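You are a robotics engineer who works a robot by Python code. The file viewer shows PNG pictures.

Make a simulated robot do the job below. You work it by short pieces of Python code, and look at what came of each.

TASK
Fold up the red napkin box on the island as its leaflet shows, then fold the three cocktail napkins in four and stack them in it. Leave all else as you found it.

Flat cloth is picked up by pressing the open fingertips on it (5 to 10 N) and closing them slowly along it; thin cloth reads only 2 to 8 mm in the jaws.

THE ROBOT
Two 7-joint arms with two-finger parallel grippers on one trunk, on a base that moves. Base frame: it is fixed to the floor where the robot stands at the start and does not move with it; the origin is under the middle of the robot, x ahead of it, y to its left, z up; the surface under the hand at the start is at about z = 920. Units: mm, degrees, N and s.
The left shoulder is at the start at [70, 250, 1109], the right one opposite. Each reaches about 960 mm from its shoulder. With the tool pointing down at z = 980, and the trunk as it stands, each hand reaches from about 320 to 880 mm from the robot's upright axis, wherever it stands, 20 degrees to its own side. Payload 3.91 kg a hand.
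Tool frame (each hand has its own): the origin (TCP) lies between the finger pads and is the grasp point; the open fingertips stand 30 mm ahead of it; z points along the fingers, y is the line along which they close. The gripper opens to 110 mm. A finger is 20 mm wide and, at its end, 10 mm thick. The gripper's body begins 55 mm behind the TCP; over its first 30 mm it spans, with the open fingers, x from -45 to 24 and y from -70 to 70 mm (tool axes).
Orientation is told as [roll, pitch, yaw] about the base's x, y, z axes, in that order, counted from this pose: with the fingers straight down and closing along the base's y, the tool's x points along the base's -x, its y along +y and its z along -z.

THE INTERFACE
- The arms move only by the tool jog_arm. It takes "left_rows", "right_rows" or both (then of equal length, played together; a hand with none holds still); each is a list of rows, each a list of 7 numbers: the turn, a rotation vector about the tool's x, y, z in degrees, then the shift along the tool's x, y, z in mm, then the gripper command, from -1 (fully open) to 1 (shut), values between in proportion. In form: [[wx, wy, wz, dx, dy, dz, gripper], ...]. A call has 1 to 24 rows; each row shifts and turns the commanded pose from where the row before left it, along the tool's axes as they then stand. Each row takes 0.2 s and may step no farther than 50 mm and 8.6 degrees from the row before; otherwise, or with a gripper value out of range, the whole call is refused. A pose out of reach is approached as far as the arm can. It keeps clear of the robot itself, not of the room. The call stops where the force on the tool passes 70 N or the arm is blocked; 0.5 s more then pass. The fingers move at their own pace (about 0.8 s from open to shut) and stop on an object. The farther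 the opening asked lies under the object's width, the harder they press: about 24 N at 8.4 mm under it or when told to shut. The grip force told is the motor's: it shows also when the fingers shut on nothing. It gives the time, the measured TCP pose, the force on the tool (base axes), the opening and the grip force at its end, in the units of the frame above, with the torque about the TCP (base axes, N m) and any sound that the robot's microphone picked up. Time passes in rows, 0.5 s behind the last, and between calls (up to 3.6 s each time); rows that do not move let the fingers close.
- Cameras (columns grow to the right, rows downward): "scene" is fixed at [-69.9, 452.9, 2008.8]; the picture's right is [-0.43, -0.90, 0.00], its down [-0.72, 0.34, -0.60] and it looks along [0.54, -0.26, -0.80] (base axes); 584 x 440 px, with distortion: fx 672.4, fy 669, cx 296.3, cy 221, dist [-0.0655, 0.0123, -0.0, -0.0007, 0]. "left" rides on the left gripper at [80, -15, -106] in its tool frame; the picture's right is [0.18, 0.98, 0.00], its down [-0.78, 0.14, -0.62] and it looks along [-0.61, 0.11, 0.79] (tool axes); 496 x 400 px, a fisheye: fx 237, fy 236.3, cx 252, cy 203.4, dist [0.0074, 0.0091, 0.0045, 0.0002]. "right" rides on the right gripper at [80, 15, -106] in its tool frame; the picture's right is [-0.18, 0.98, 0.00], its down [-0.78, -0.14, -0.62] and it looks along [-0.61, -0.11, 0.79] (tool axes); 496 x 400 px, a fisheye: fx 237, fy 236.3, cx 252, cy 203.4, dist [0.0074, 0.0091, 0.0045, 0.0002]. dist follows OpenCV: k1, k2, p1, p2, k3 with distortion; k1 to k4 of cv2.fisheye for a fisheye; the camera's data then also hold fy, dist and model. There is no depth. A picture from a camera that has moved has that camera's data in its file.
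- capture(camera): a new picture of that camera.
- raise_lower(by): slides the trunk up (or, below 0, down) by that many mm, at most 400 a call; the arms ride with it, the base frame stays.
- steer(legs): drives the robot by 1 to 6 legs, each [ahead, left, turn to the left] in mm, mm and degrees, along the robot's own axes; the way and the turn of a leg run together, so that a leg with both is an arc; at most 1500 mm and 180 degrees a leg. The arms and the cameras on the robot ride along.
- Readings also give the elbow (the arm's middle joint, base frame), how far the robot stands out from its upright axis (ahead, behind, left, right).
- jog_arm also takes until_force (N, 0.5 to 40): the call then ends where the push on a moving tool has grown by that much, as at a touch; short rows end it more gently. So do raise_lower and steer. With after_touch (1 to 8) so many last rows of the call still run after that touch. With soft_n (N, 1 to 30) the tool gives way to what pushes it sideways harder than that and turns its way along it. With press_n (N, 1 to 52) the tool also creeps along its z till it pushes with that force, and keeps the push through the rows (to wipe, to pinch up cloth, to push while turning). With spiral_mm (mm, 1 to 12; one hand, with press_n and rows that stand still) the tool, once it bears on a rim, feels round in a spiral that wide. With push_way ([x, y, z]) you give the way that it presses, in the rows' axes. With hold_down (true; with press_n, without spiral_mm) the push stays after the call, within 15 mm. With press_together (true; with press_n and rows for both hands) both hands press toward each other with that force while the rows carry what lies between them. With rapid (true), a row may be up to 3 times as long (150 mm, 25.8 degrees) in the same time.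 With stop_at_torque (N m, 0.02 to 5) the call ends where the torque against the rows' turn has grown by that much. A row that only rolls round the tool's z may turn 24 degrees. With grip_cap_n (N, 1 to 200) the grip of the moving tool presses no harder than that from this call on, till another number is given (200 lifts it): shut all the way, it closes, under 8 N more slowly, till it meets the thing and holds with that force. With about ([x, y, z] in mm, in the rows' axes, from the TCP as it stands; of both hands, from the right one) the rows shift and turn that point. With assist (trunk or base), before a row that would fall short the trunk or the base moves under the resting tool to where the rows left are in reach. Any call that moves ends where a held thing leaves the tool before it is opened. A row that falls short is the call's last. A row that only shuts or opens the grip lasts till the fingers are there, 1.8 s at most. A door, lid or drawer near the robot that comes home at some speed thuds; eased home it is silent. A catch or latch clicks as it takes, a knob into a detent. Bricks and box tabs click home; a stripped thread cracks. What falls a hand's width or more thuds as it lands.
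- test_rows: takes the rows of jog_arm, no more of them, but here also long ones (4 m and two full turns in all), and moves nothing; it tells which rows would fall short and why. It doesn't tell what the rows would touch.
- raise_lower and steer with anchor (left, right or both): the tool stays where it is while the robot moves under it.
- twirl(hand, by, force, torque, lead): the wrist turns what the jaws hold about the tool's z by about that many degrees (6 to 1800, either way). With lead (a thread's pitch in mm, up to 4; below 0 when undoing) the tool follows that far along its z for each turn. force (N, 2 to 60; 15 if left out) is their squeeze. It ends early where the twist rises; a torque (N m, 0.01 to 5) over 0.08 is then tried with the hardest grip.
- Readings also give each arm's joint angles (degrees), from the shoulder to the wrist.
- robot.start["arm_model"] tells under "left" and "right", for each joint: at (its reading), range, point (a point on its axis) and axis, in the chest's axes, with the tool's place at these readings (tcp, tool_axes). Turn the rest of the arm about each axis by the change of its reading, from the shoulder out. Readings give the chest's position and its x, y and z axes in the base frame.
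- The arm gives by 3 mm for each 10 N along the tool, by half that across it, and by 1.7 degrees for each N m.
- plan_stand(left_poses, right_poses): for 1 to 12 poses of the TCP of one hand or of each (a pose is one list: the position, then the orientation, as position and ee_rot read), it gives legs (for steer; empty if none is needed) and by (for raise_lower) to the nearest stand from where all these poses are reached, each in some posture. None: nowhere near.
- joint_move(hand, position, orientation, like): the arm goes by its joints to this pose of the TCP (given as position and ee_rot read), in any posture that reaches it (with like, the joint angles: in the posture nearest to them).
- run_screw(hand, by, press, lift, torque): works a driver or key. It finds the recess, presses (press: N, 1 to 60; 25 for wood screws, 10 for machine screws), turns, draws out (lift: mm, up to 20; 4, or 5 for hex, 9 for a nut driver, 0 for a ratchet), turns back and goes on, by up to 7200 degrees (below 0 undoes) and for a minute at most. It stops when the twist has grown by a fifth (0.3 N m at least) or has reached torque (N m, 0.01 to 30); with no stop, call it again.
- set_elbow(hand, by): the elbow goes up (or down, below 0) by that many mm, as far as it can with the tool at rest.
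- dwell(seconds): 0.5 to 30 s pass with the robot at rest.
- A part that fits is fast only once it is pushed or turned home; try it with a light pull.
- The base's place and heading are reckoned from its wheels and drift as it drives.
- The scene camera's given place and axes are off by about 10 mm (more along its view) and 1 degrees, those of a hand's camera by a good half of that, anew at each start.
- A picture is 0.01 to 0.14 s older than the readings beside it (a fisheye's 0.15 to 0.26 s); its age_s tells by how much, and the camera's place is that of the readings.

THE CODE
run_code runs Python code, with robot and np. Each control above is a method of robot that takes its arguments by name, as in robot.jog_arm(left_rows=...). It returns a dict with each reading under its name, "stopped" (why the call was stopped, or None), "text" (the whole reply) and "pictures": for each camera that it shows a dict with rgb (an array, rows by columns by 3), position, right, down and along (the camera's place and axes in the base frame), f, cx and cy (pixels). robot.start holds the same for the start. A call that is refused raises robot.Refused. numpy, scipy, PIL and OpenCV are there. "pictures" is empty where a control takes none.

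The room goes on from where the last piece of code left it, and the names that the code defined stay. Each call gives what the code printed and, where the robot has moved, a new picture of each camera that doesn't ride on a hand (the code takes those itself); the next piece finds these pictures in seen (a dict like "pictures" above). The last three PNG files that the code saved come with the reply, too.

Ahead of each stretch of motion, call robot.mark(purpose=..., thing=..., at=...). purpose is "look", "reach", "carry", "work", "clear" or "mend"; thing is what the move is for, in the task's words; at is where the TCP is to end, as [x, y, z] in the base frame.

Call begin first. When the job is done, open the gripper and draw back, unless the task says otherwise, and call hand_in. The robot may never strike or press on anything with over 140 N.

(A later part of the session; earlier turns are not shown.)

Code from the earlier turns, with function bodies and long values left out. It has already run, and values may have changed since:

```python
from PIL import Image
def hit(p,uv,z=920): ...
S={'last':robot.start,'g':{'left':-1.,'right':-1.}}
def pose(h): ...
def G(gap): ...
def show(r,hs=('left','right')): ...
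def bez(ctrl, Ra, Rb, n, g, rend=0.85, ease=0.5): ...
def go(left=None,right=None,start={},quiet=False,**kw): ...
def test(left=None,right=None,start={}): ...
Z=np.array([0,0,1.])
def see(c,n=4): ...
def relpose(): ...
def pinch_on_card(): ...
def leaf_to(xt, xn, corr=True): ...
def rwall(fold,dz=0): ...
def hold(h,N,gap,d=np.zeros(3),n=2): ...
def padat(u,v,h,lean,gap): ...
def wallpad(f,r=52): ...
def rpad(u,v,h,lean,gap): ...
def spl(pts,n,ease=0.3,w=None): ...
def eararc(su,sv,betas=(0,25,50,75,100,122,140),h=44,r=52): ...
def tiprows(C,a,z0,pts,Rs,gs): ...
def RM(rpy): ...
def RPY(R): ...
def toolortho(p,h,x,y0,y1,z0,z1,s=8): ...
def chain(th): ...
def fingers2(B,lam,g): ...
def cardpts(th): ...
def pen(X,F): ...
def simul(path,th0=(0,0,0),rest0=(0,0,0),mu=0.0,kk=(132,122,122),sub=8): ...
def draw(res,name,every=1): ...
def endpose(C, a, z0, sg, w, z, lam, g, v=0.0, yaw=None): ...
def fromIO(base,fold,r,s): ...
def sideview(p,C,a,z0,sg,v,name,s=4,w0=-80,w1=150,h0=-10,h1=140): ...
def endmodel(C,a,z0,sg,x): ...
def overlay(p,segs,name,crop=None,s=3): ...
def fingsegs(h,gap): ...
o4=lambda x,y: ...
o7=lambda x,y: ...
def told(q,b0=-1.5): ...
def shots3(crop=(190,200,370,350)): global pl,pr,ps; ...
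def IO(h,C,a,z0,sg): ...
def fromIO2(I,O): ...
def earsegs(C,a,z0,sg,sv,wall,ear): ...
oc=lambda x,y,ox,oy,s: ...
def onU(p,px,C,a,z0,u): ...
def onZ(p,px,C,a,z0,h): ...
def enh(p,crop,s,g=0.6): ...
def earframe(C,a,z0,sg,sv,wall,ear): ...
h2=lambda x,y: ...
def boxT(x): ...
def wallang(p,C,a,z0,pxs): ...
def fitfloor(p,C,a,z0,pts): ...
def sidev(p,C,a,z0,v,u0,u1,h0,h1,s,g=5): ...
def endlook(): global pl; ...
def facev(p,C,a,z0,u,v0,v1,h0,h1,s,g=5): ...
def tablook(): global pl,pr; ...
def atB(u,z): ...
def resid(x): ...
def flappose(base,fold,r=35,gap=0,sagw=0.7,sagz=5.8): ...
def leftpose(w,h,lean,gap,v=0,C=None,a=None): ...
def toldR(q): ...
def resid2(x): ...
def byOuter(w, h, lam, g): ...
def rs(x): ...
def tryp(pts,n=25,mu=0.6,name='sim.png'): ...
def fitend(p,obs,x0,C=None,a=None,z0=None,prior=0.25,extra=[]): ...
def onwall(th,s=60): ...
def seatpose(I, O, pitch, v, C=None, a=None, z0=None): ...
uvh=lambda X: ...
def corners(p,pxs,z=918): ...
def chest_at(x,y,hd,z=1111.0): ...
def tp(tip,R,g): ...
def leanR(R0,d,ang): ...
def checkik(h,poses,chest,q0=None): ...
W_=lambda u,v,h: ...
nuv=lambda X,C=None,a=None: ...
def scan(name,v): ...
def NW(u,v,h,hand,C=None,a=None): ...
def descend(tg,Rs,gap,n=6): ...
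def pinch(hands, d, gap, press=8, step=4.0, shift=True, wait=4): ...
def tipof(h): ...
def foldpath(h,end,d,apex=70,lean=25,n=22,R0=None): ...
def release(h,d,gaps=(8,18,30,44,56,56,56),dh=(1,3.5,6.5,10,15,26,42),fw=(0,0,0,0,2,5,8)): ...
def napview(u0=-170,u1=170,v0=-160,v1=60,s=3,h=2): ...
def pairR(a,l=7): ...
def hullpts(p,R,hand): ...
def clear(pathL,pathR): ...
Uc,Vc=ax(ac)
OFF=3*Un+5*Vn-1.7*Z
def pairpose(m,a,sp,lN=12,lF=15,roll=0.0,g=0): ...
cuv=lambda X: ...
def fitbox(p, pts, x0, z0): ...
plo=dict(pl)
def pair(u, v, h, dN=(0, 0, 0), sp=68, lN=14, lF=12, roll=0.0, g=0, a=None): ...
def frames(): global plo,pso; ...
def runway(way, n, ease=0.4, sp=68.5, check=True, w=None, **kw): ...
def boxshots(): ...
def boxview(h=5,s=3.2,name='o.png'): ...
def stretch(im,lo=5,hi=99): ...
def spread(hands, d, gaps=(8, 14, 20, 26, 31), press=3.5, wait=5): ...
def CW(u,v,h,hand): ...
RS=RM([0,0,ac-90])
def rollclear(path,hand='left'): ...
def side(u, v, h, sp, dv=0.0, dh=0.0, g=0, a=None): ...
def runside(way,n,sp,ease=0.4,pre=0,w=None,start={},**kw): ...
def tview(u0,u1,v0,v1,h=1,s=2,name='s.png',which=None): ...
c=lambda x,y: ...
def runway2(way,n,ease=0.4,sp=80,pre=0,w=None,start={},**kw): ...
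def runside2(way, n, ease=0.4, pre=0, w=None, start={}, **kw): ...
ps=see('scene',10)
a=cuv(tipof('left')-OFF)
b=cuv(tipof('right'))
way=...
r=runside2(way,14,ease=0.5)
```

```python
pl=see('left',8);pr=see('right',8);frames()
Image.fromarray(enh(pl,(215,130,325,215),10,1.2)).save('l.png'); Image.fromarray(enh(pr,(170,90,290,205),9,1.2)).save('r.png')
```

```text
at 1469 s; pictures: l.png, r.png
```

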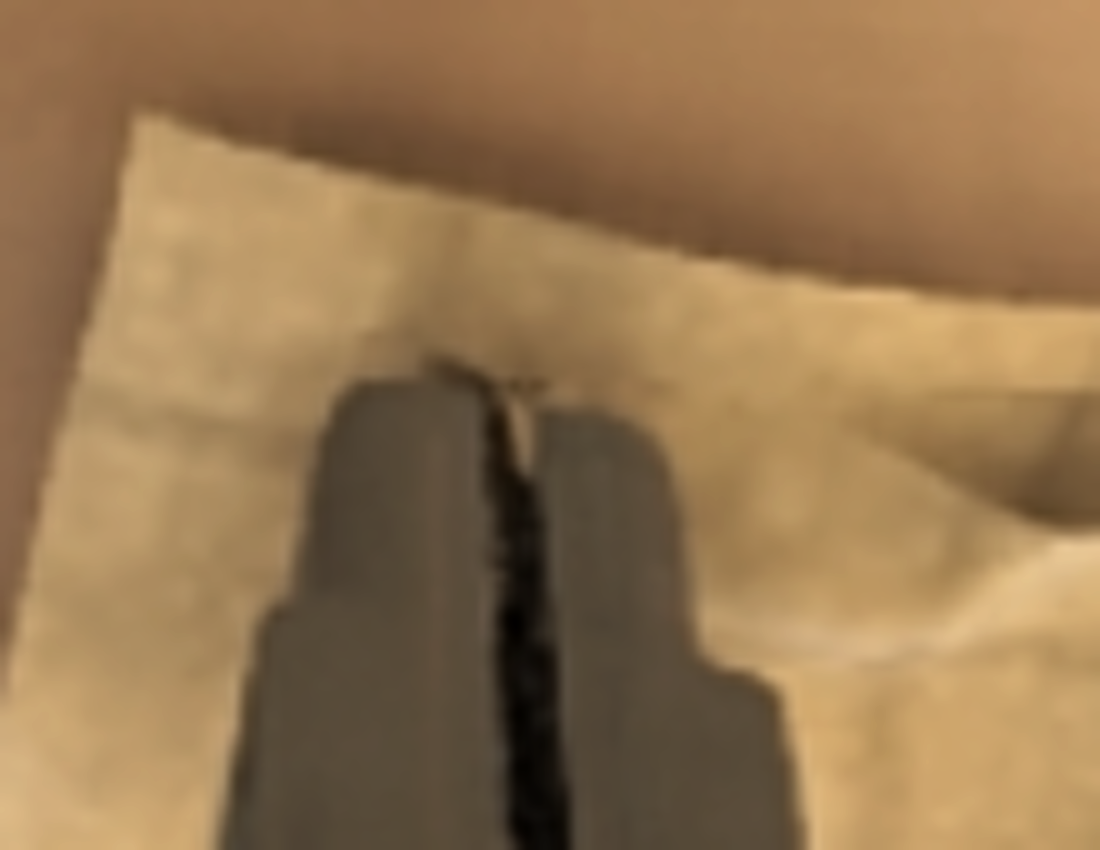

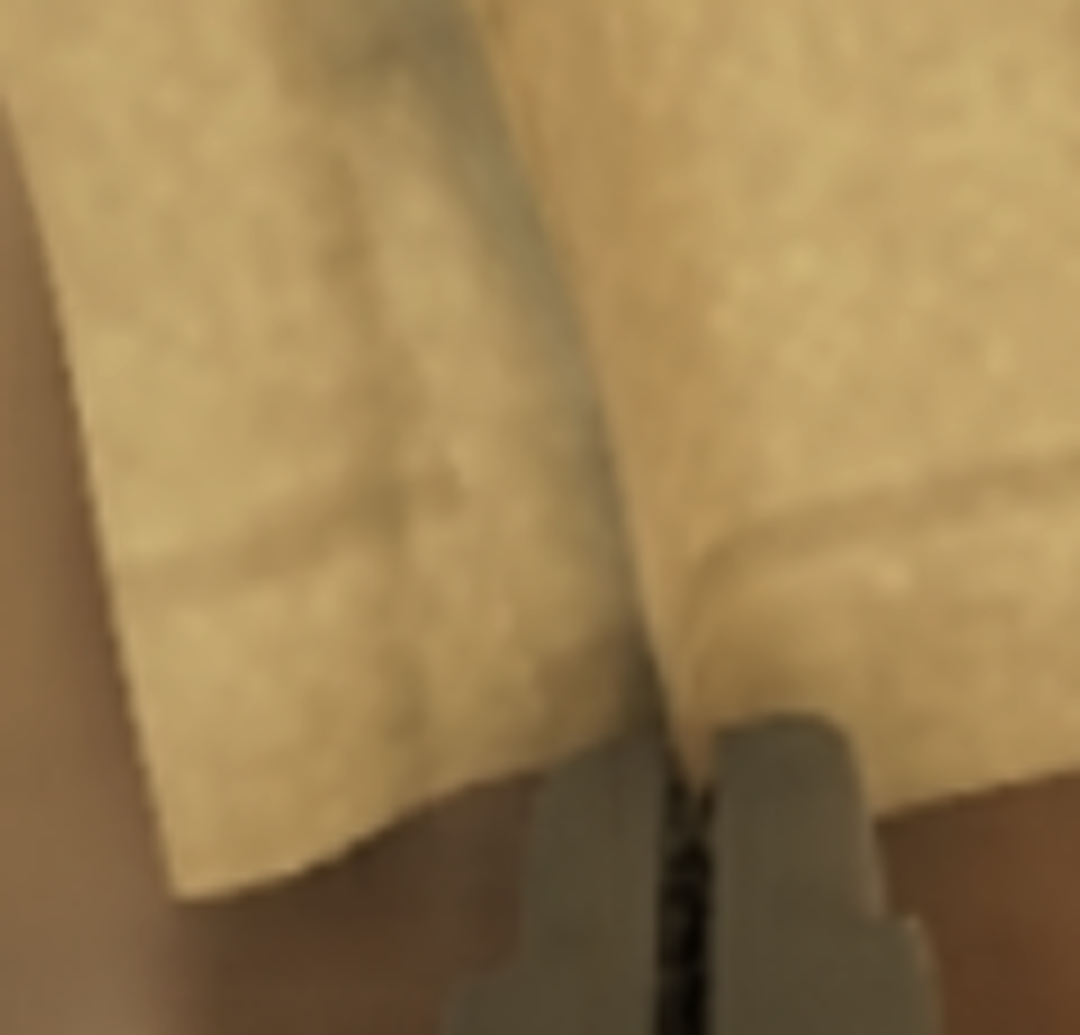

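```python
r=spread(['left','right'],-Vc,gaps=(8,13,18,23,28,31),press=5,wait=4)
pL0,_=pose('left'); pR0,_=pose('right')
lN,lF,spc=2.5,12.5,83
tL,tR=pair(391,555,36,sp=spc,lN=lN,lF=lF,g=36)
upL=[(pL0+Z*d,RS,G(32)) for d in (10,26)]; upR=[(pR0+Z*d,RS,G(32)) for d in (10,26)]
pathL=upL+bez([pL0+Z*26,pL0+Z*48-Vc*18,tL[0]+Z*14-Vc*18,tL[0]],RS,tL[1],12,G(36),rend=0.92,ease=0.4); pathL+=[pathL[-1]]*5
pathR=upR+bez([pR0+Z*26,pR0+Z*55+Uc*25+Vc*70,tR[0]+Z*25-Uc*60+Vc*45,tR[0]],RS,tR[1],17,G(36),rend=0.68,ease=0.5)
c_=clear(pathL,pathR); print(c_); t=test(pathL,pathR)['text']
if min(c_)>=9 and 'every row is in reach' in t:
    robot.mark(purpose='reach',thing='cream cocktail napkin',at=[float(x) for x in tR[0]-Z*30])
    go(pathL,pathR,quiet=True); shots3(); frames()
    print(np.round(cuv(tipof('left')-OFF)),np.round(cuv(tipof('right'))))
    tview(330,450,470,640,h=2,s=4,name='s.png',which=(plo,pr))
```

```text
t 1471.3 stopped: None
  left p [442.4, 482.1, 949.6] rpy [0.0, -0.4, -80.1] F [2.3, -0.5, 5.0] M [0.0, 0.13, 0.0] gap 30.7 gf 0.0 
     q [102.3, 51.8, -100.2, 116.8, 96.5, -85.8, -26.1] elb [204.9, 769.1, 1164.0]
  right p [476.7, 255.7, 950.9] rpy [0.4, 0.3, -80.1] F [1.6, 0.3, 4.6] M [0.06, 0.08, -0.03] gap 30.2 gf 0.0 
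     q [102.7, 19.6, -99.6, 105.8, -80.4, 81.4, -5.3] elb [481.0, -113.9, 1191.7]
   left joints allow a turn about the tool's z of: [140.0, -200.0] | right joints allow a turn about the tool's z of: [180.0, -160.0] | stops so far: 4, the hardest at 116 N
[79, 79, 75, 77, 85, 79, 72, 66, 57, 43, 36, 33, 38, 36, 28, 25, 21, 16, 12]
every row is in reach
[391. 513.  34.] [392. 596.  32.]
at 1476 s; pictures: scene, l.png, r.png, s.png
```

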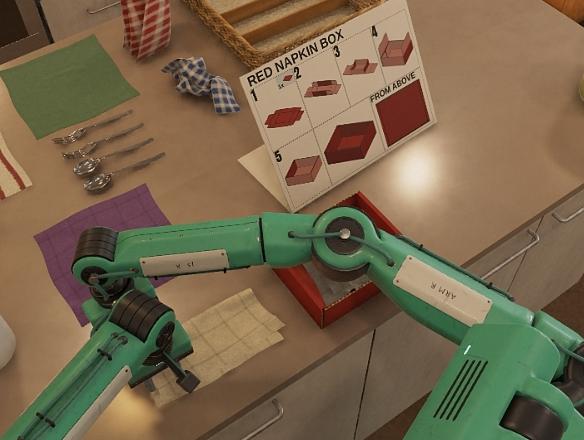

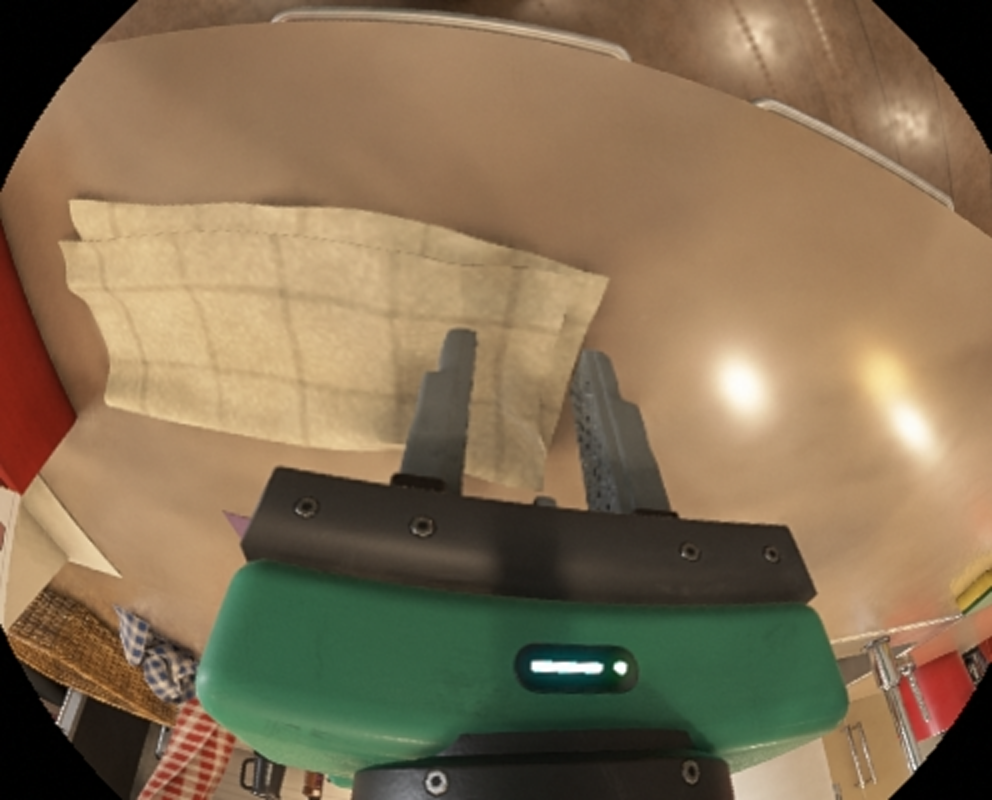

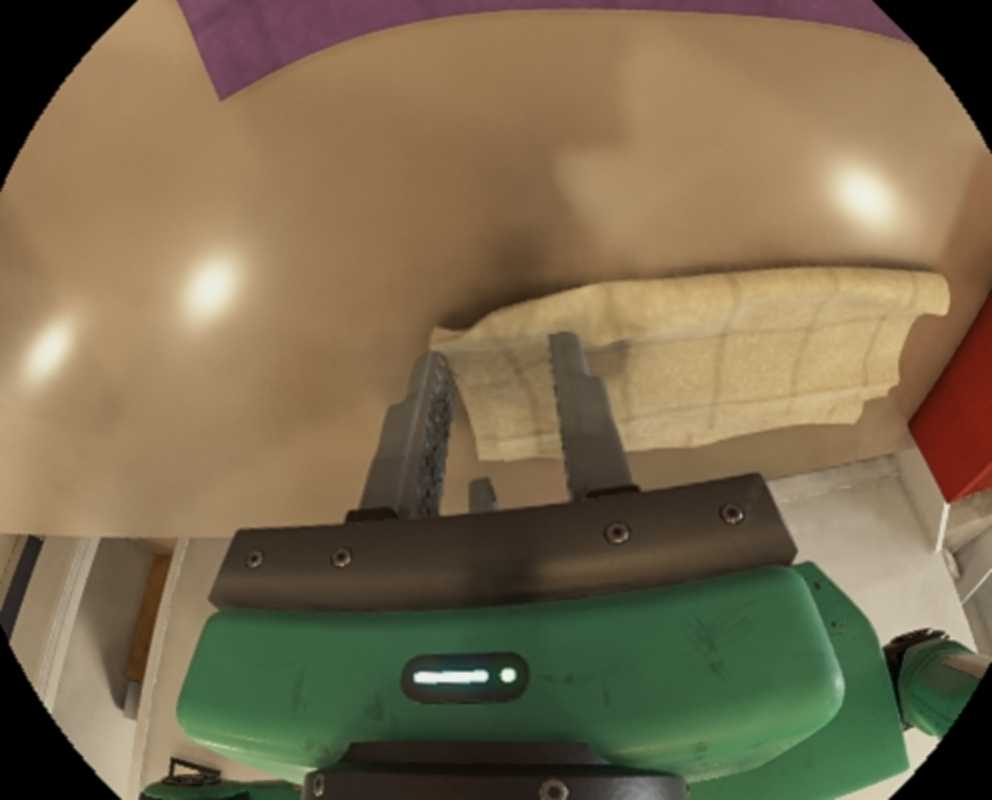

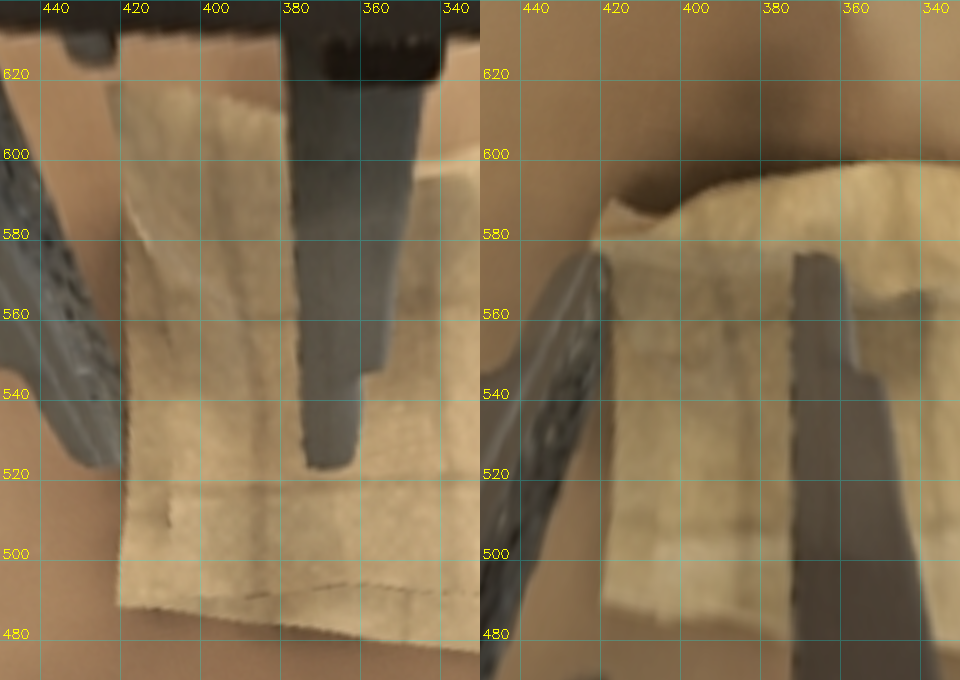

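```python
for q in [(70,200),(59,241),(104,403),(609,278)]: print(q,np.round(cuv(hit(plo,[h2(*q)],922))))
for q in [(857,423),(886,397),(948,290)]: print('R',q,np.round(cuv(hit(pr,[h2(*q)],922))))
spc=82
tL,tR=pair(391,549,7,dN=(1,0,0),sp=spc,lN=lN,lF=lF,g=36)
print(clear([tL],[tR]))
descend({'left':tL[0]+30*tL[1][:,2],'right':tR[0]+30*tR[1][:,2]},{'left':tL[1],'right':tR[1]},36,n=4)
pl=see('left',8);pr=see('right',8);frames()
Image.fromarray(enh(pl,(205,130,335,225),9,1.2)).save('l.png'); Image.fromarray(enh(pr,(185,130,315,225),9,1.2)).save('r.png')
print(np.round(cuv(tipof('left')-OFF),1),np.round(cuv(tipof('right')),1))
```

```text
(70, 200) [176. 474.   3.]
(59, 241) [161. 495.   3.]
(104, 403) [151. 602.   3.]
(609, 278) [421. 488.   3.]
R (857, 423) [169. 467.   3.]
R (886, 397) [156. 492.   3.]
R (948, 290) [154. 580.   3.]
[10]
[391.3 507.6   7.2] [389.7 589.8   7.6]
at 1477 s; pictures: scene, l.png, r.png
```

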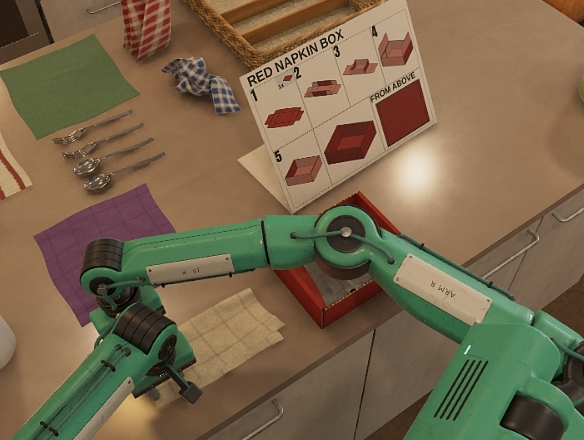

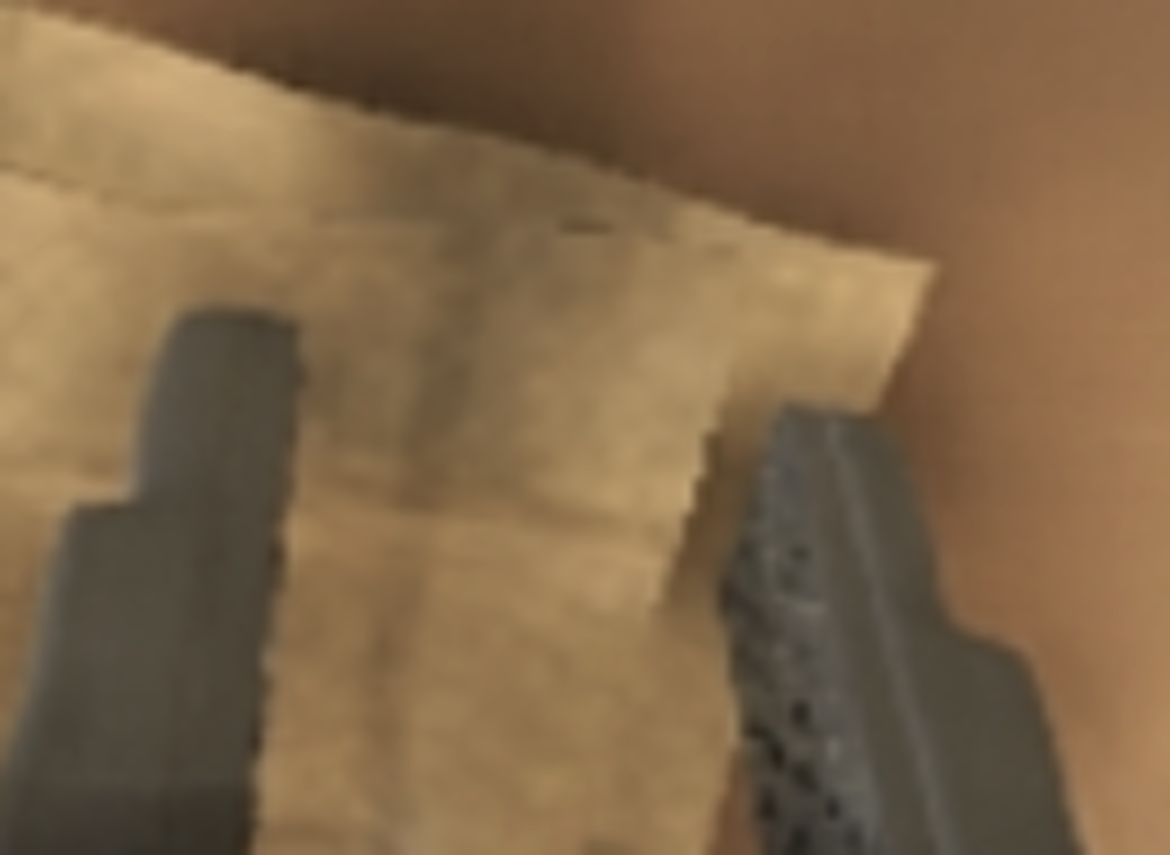

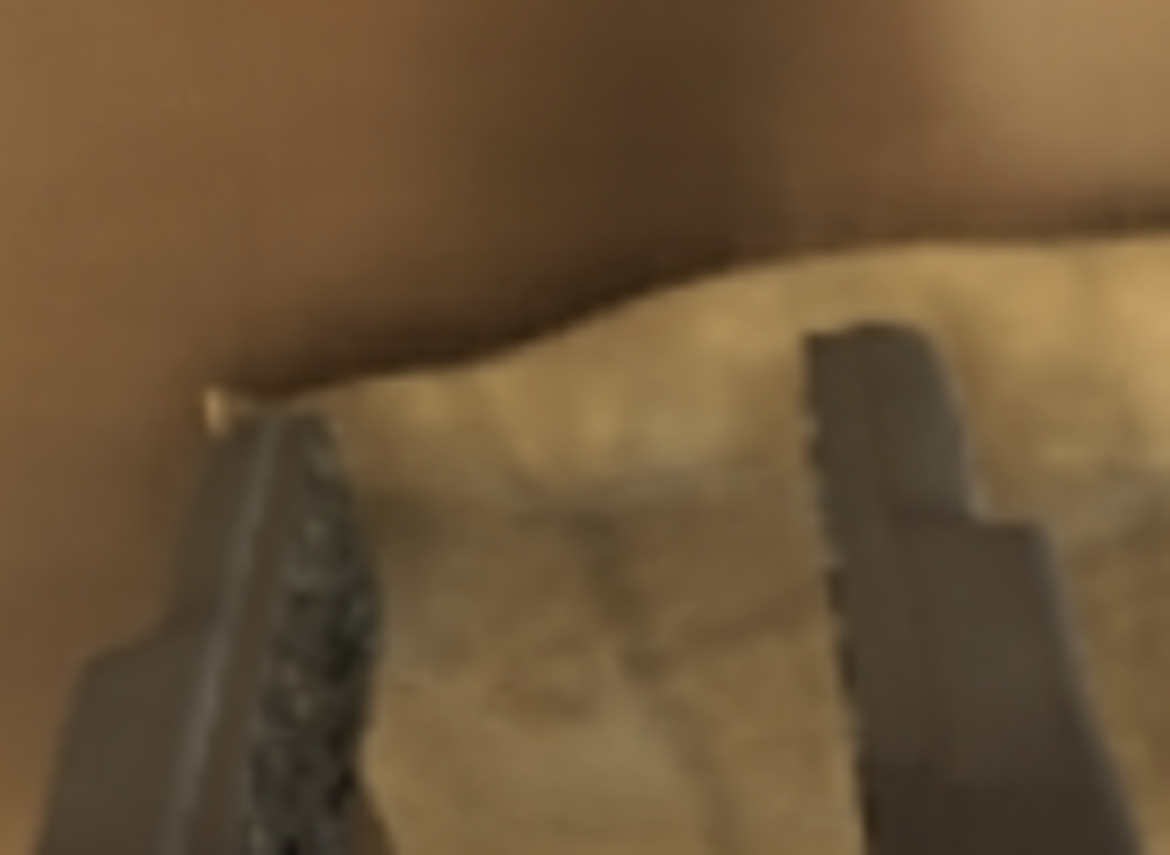

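```python
def pinch2(hands,d,gap,press=10,step=4.0,fac={},pre=np.zeros(3),wait=4):
    a={}; gs=list(np.arange(gap-step,3.9,-step))+[0]
    for h in hands:
        p,R=pose(h); s0=R.T@pre; rows=[[0,0,0,*[float(x) for x in s0],G(gap)]]+[[0,0,0,0,0,0,G(gap)]]*(wait-1); g0=gap
        for g in gs:
            s=R.T@(np.array(d)*(g0-max(g,3))/2*fac.get(h,1)); g0=max(g,3); rows.append([0,0,0,*[float(x) for x in s],G(g)])
        rows+=[[0,0,0,0,0,0,1.0]]*2; a[h+'_rows']=rows; S['g'][h]=1.0
    r=robot.jog_arm(**a,press_n=press); S['last']=r; show(r); return r
r=pinch2(['left','right'],-Uc,36,10,fac={'left':0.5},pre=-2.0*Vc)
a=cuv(tipof('left')-OFF); b=cuv(tipof('right')); print(np.round(a,1),np.round(b,1))
shots3(); frames(); tview(140,450,440,660,h=2,s=1.8,name='s.png')
```

```text
t 1480.4 stopped: None
  left p [436.8, 468.0, 949.9] rpy [-0.3, -2.2, 10.1] F [1.5, 1.7, 7.8] M [-0.02, 0.13, 0.0] gap 8.6 gf 23.5 
     q [104.6, 50.5, -102.7, 119.1, 95.3, -83.2, 67.4] elb [210.1, 764.1, 1175.1]
  right p [519.4, 469.3, 951.4] rpy [-0.3, -12.4, -170.2] F [-1.5, 2.1, 12.0] M [0.04, 0.09, -0.03] gap 2.6 gf 23.9 
     q [100.2, -15.5, -104.0, 51.0, -60.5, 88.5, 63.7] elb [438.9, 122.8, 1174.9]
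   left joints allow a turn about the tool's z of: [170.0, -100.0] | right joints allow a turn about the tool's z of: [110.0, -160.0] | stops so far: 4, the hardest at 116 N
[383.8 506.2   2.6] [374.2 585.3   3.1]
at 1480 s; pictures: scene, l.png, r.png, s.png
```

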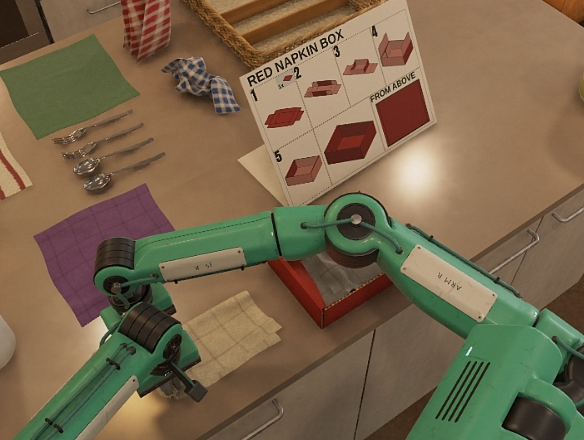

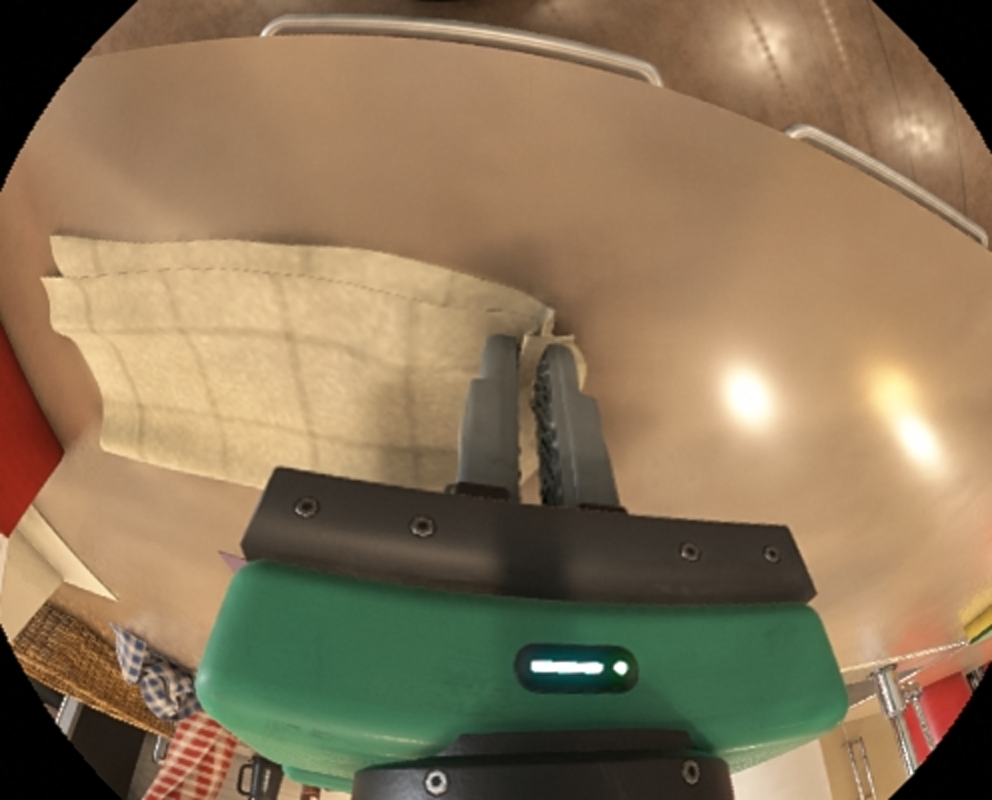

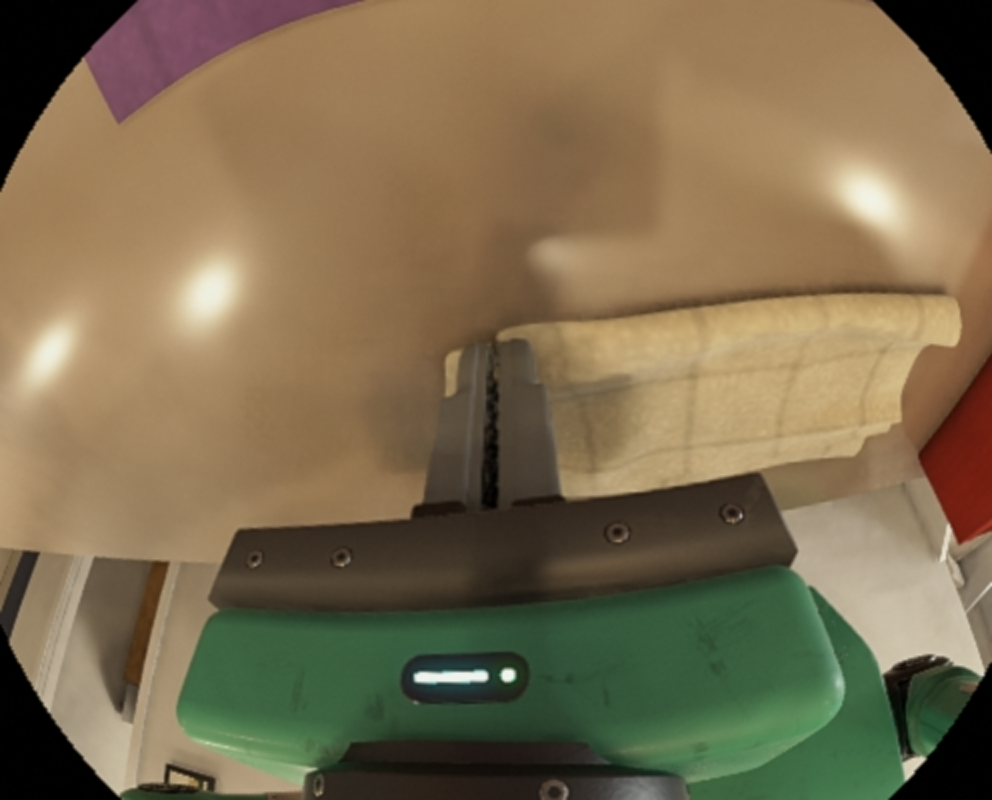

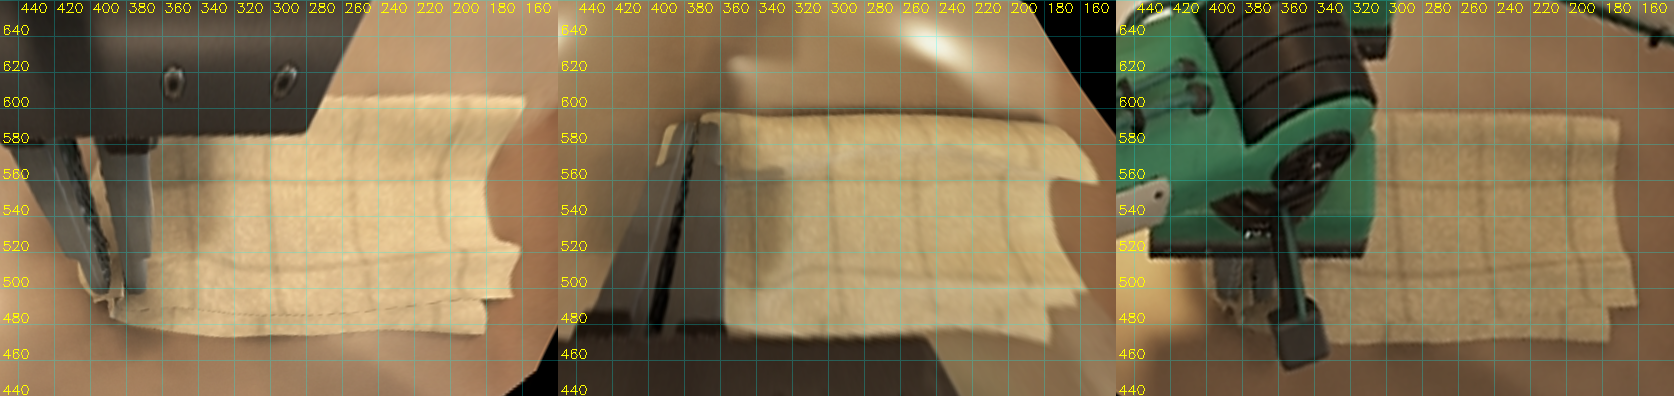

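```python
Lq=[2.5,12.5,0]
way=[[379,545.7,3,9.6,0]+Lq,[373,545,55,8.5,2]+Lq,[340,544,135,6,4.5]+Lq,[268,541,208,4,6]+Lq,[170,538,243,3,6.5]+Lq]
robot.mark(purpose='carry',thing='cream cocktail napkin',at=[float(x) for x in CW(168,578,270,'right')])
r=runway2(way,20,ease=0.7,sp=81.5)
shots3((190,170,400,350)); frames()
```

```text
t 1485.3 stopped: None
  left p [462.3, 254.6, 1188.3] rpy [0.1, -2.7, 9.5] F [0.8, 0.2, -0.2] M [-0.05, 0.11, 0.01] gap 8.6 gf 24.3 
     q [123.0, 18.3, -89.2, 95.5, 119.5, -97.1, 78.7] elb [303.9, 587.9, 1320.9]
  right p [547.6, 265.2, 1185.2] rpy [0.6, -12.4, -170.4] F [0.1, 0.1, 0.0] M [-0.02, 0.02, -0.02] gap 2.6 gf 23.4 
     q [118.6, 11.3, -94.5, 70.7, -53.0, 106.4, 63.6] elb [444.9, -62.7, 1298.9]
   left joints allow a turn about the tool's z of: [170.0, -100.0] | right joints allow a turn about the tool's z of: [130.0, -160.0] | stops so far: 4, the hardest at 116 N
tips [169. 495. 241.] [168. 578. 237.] 9
at 1486 s; pictures: scene, l.png, r.png, s.png
```

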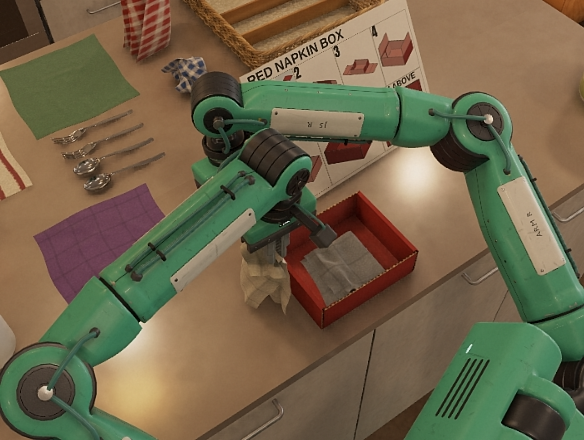

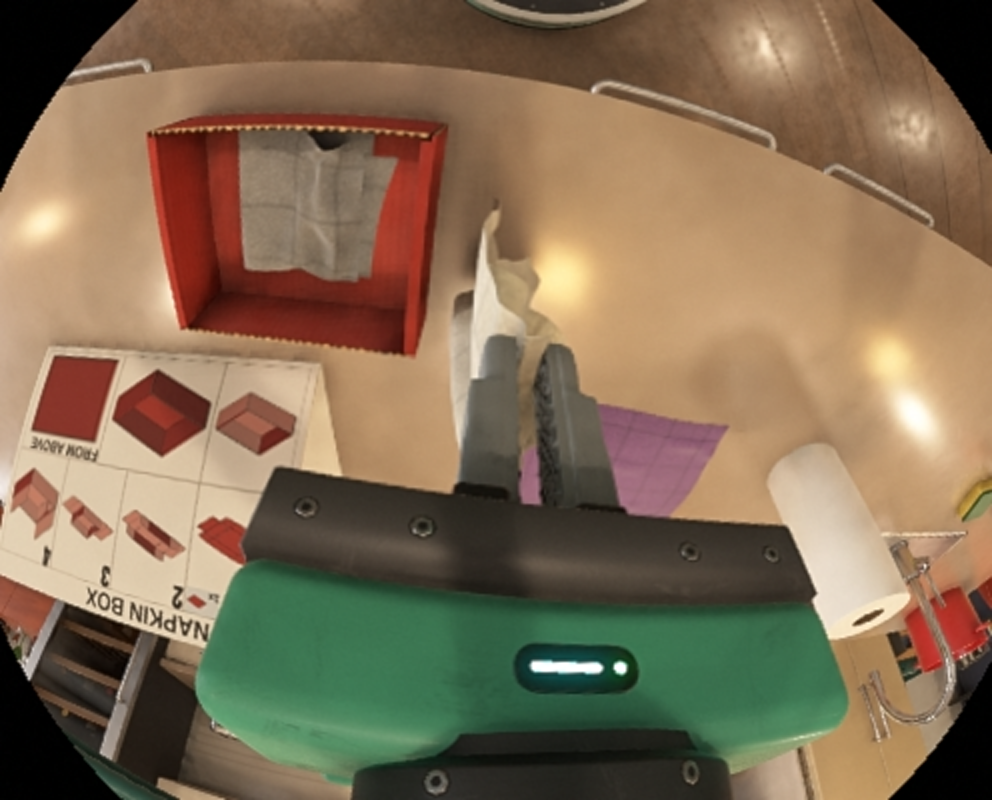

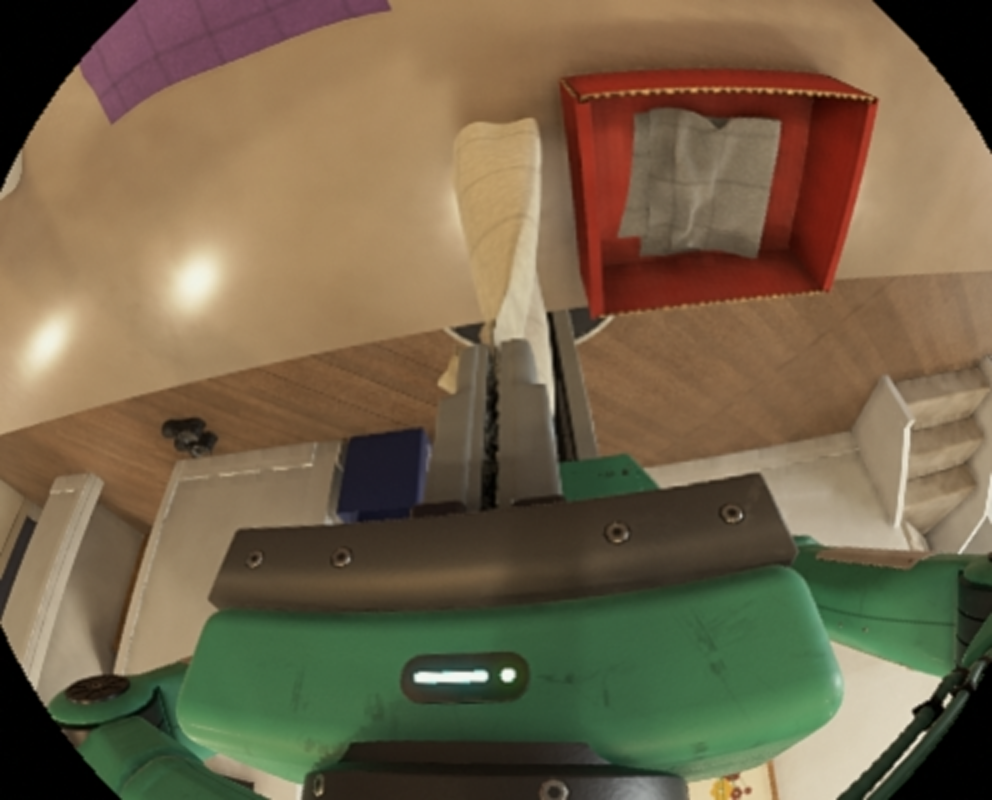

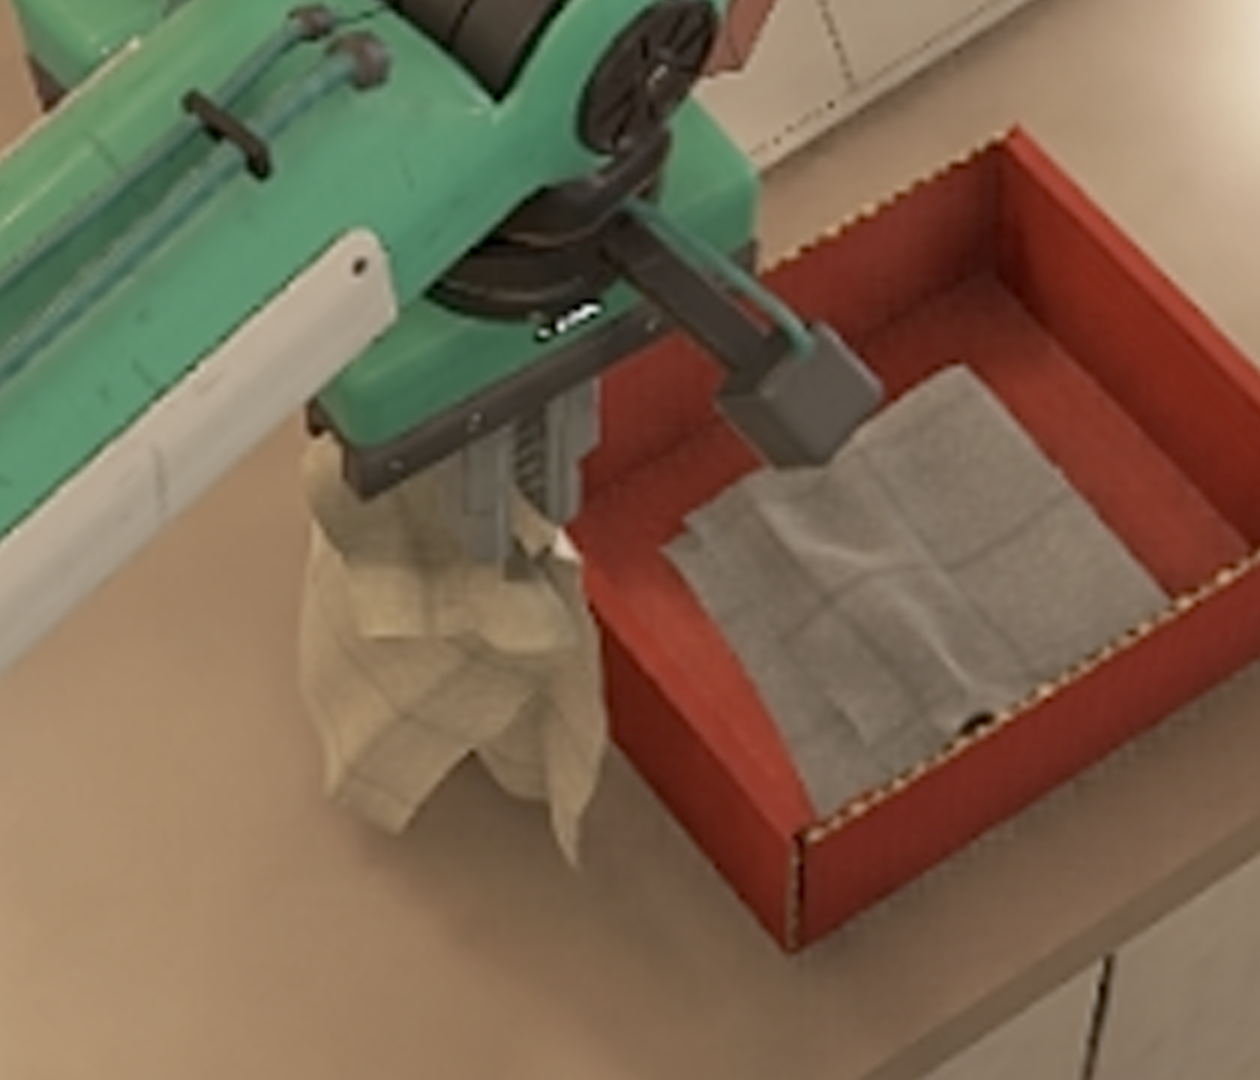

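```python
pl=see('left',8);pr=see('right',8);ps=see('scene',10);frames()
Image.fromarray(enh(pl,(210,90,310,235),8,0.9)).save('l.png'); Image.fromarray(enh(pr,(205,50,305,215),7,0.9)).save('r.png')
Image.fromarray(enh(ps,(228,228,308,324),12,0.8)).save('s.png')
```

```text
at 1487 s; pictures: l.png, r.png, s.png
```

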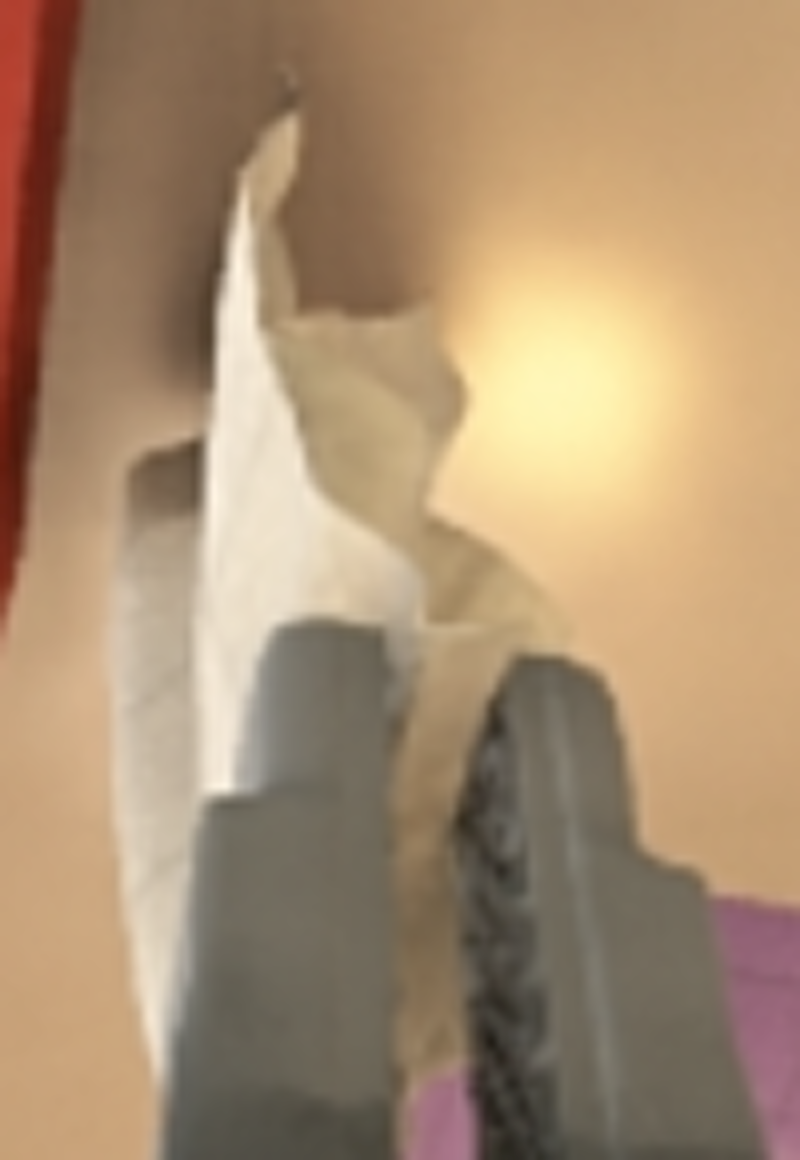

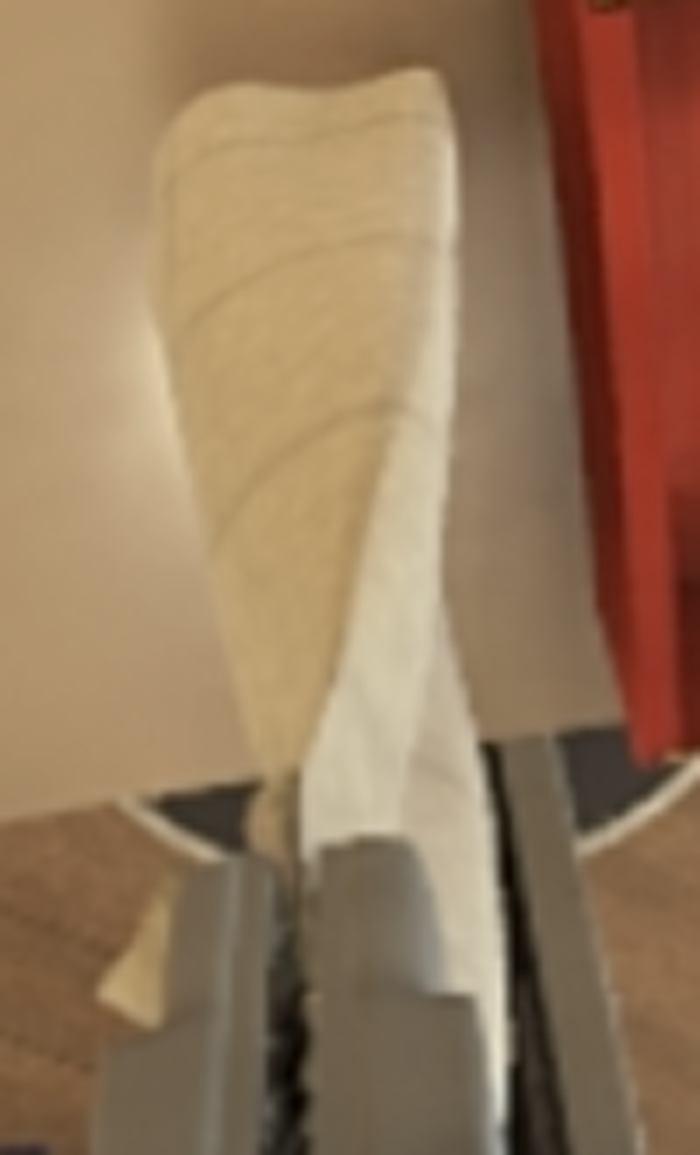

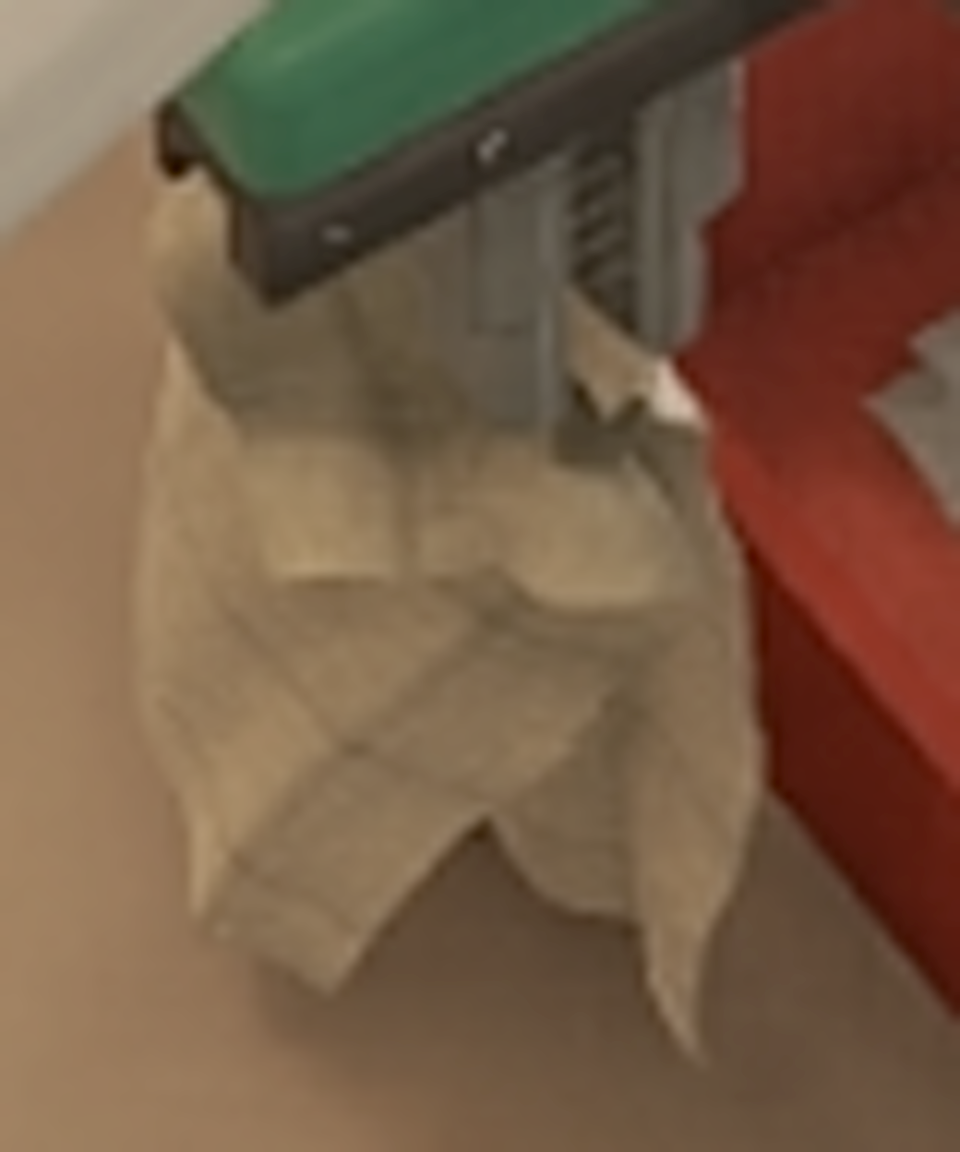

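```python
robot.mark(purpose='mend',thing='cream cocktail napkin',at=[float(x) for x in CW(366,590,36,'right')])
way=[[169,537,240,3,6]+Lq,[195,540,200,3,5]+Lq,[243,544,156,4,4]+Lq,[315,548,104,6,2]+Lq,[378,550,72,8,0]+Lq]
r=runway2(way,20,ease=0.5,sp=81.5)
shots3((120,240,320,420)); frames()
```

```text
t 1491.9 stopped: None
  left p [440.1, 468.0, 1019.5] rpy [0.1, -2.6, 9.9] F [0.5, -0.2, 0.1] M [0.01, 0.08, 0.0] gap 8.6 gf 24.1 
     q [111.2, 49.9, -99.5, 117.3, 102.5, -88.9, 66.1] elb [205.0, 760.1, 1206.9]
  right p [524.6, 472.0, 1020.3] rpy [-0.1, -12.6, -170.2] F [0.5, 0.1, -0.1] M [-0.01, 0.06, -0.02] gap 2.6 gf 24.0 
     q [104.9, -16.6, -100.1, 46.7, -58.7, 95.1, 62.7] elb [429.1, 128.9, 1205.1]
   left joints allow a turn about the tool's z of: [170.0, -110.0] | right joints allow a turn about the tool's z of: [110.0, -160.0] | stops so far: 4, the hardest at 116 N
tips [383. 510.  72.] [376. 591.  72.] 9
at 1492 s; pictures: scene, l.png, r.png, s.png
```

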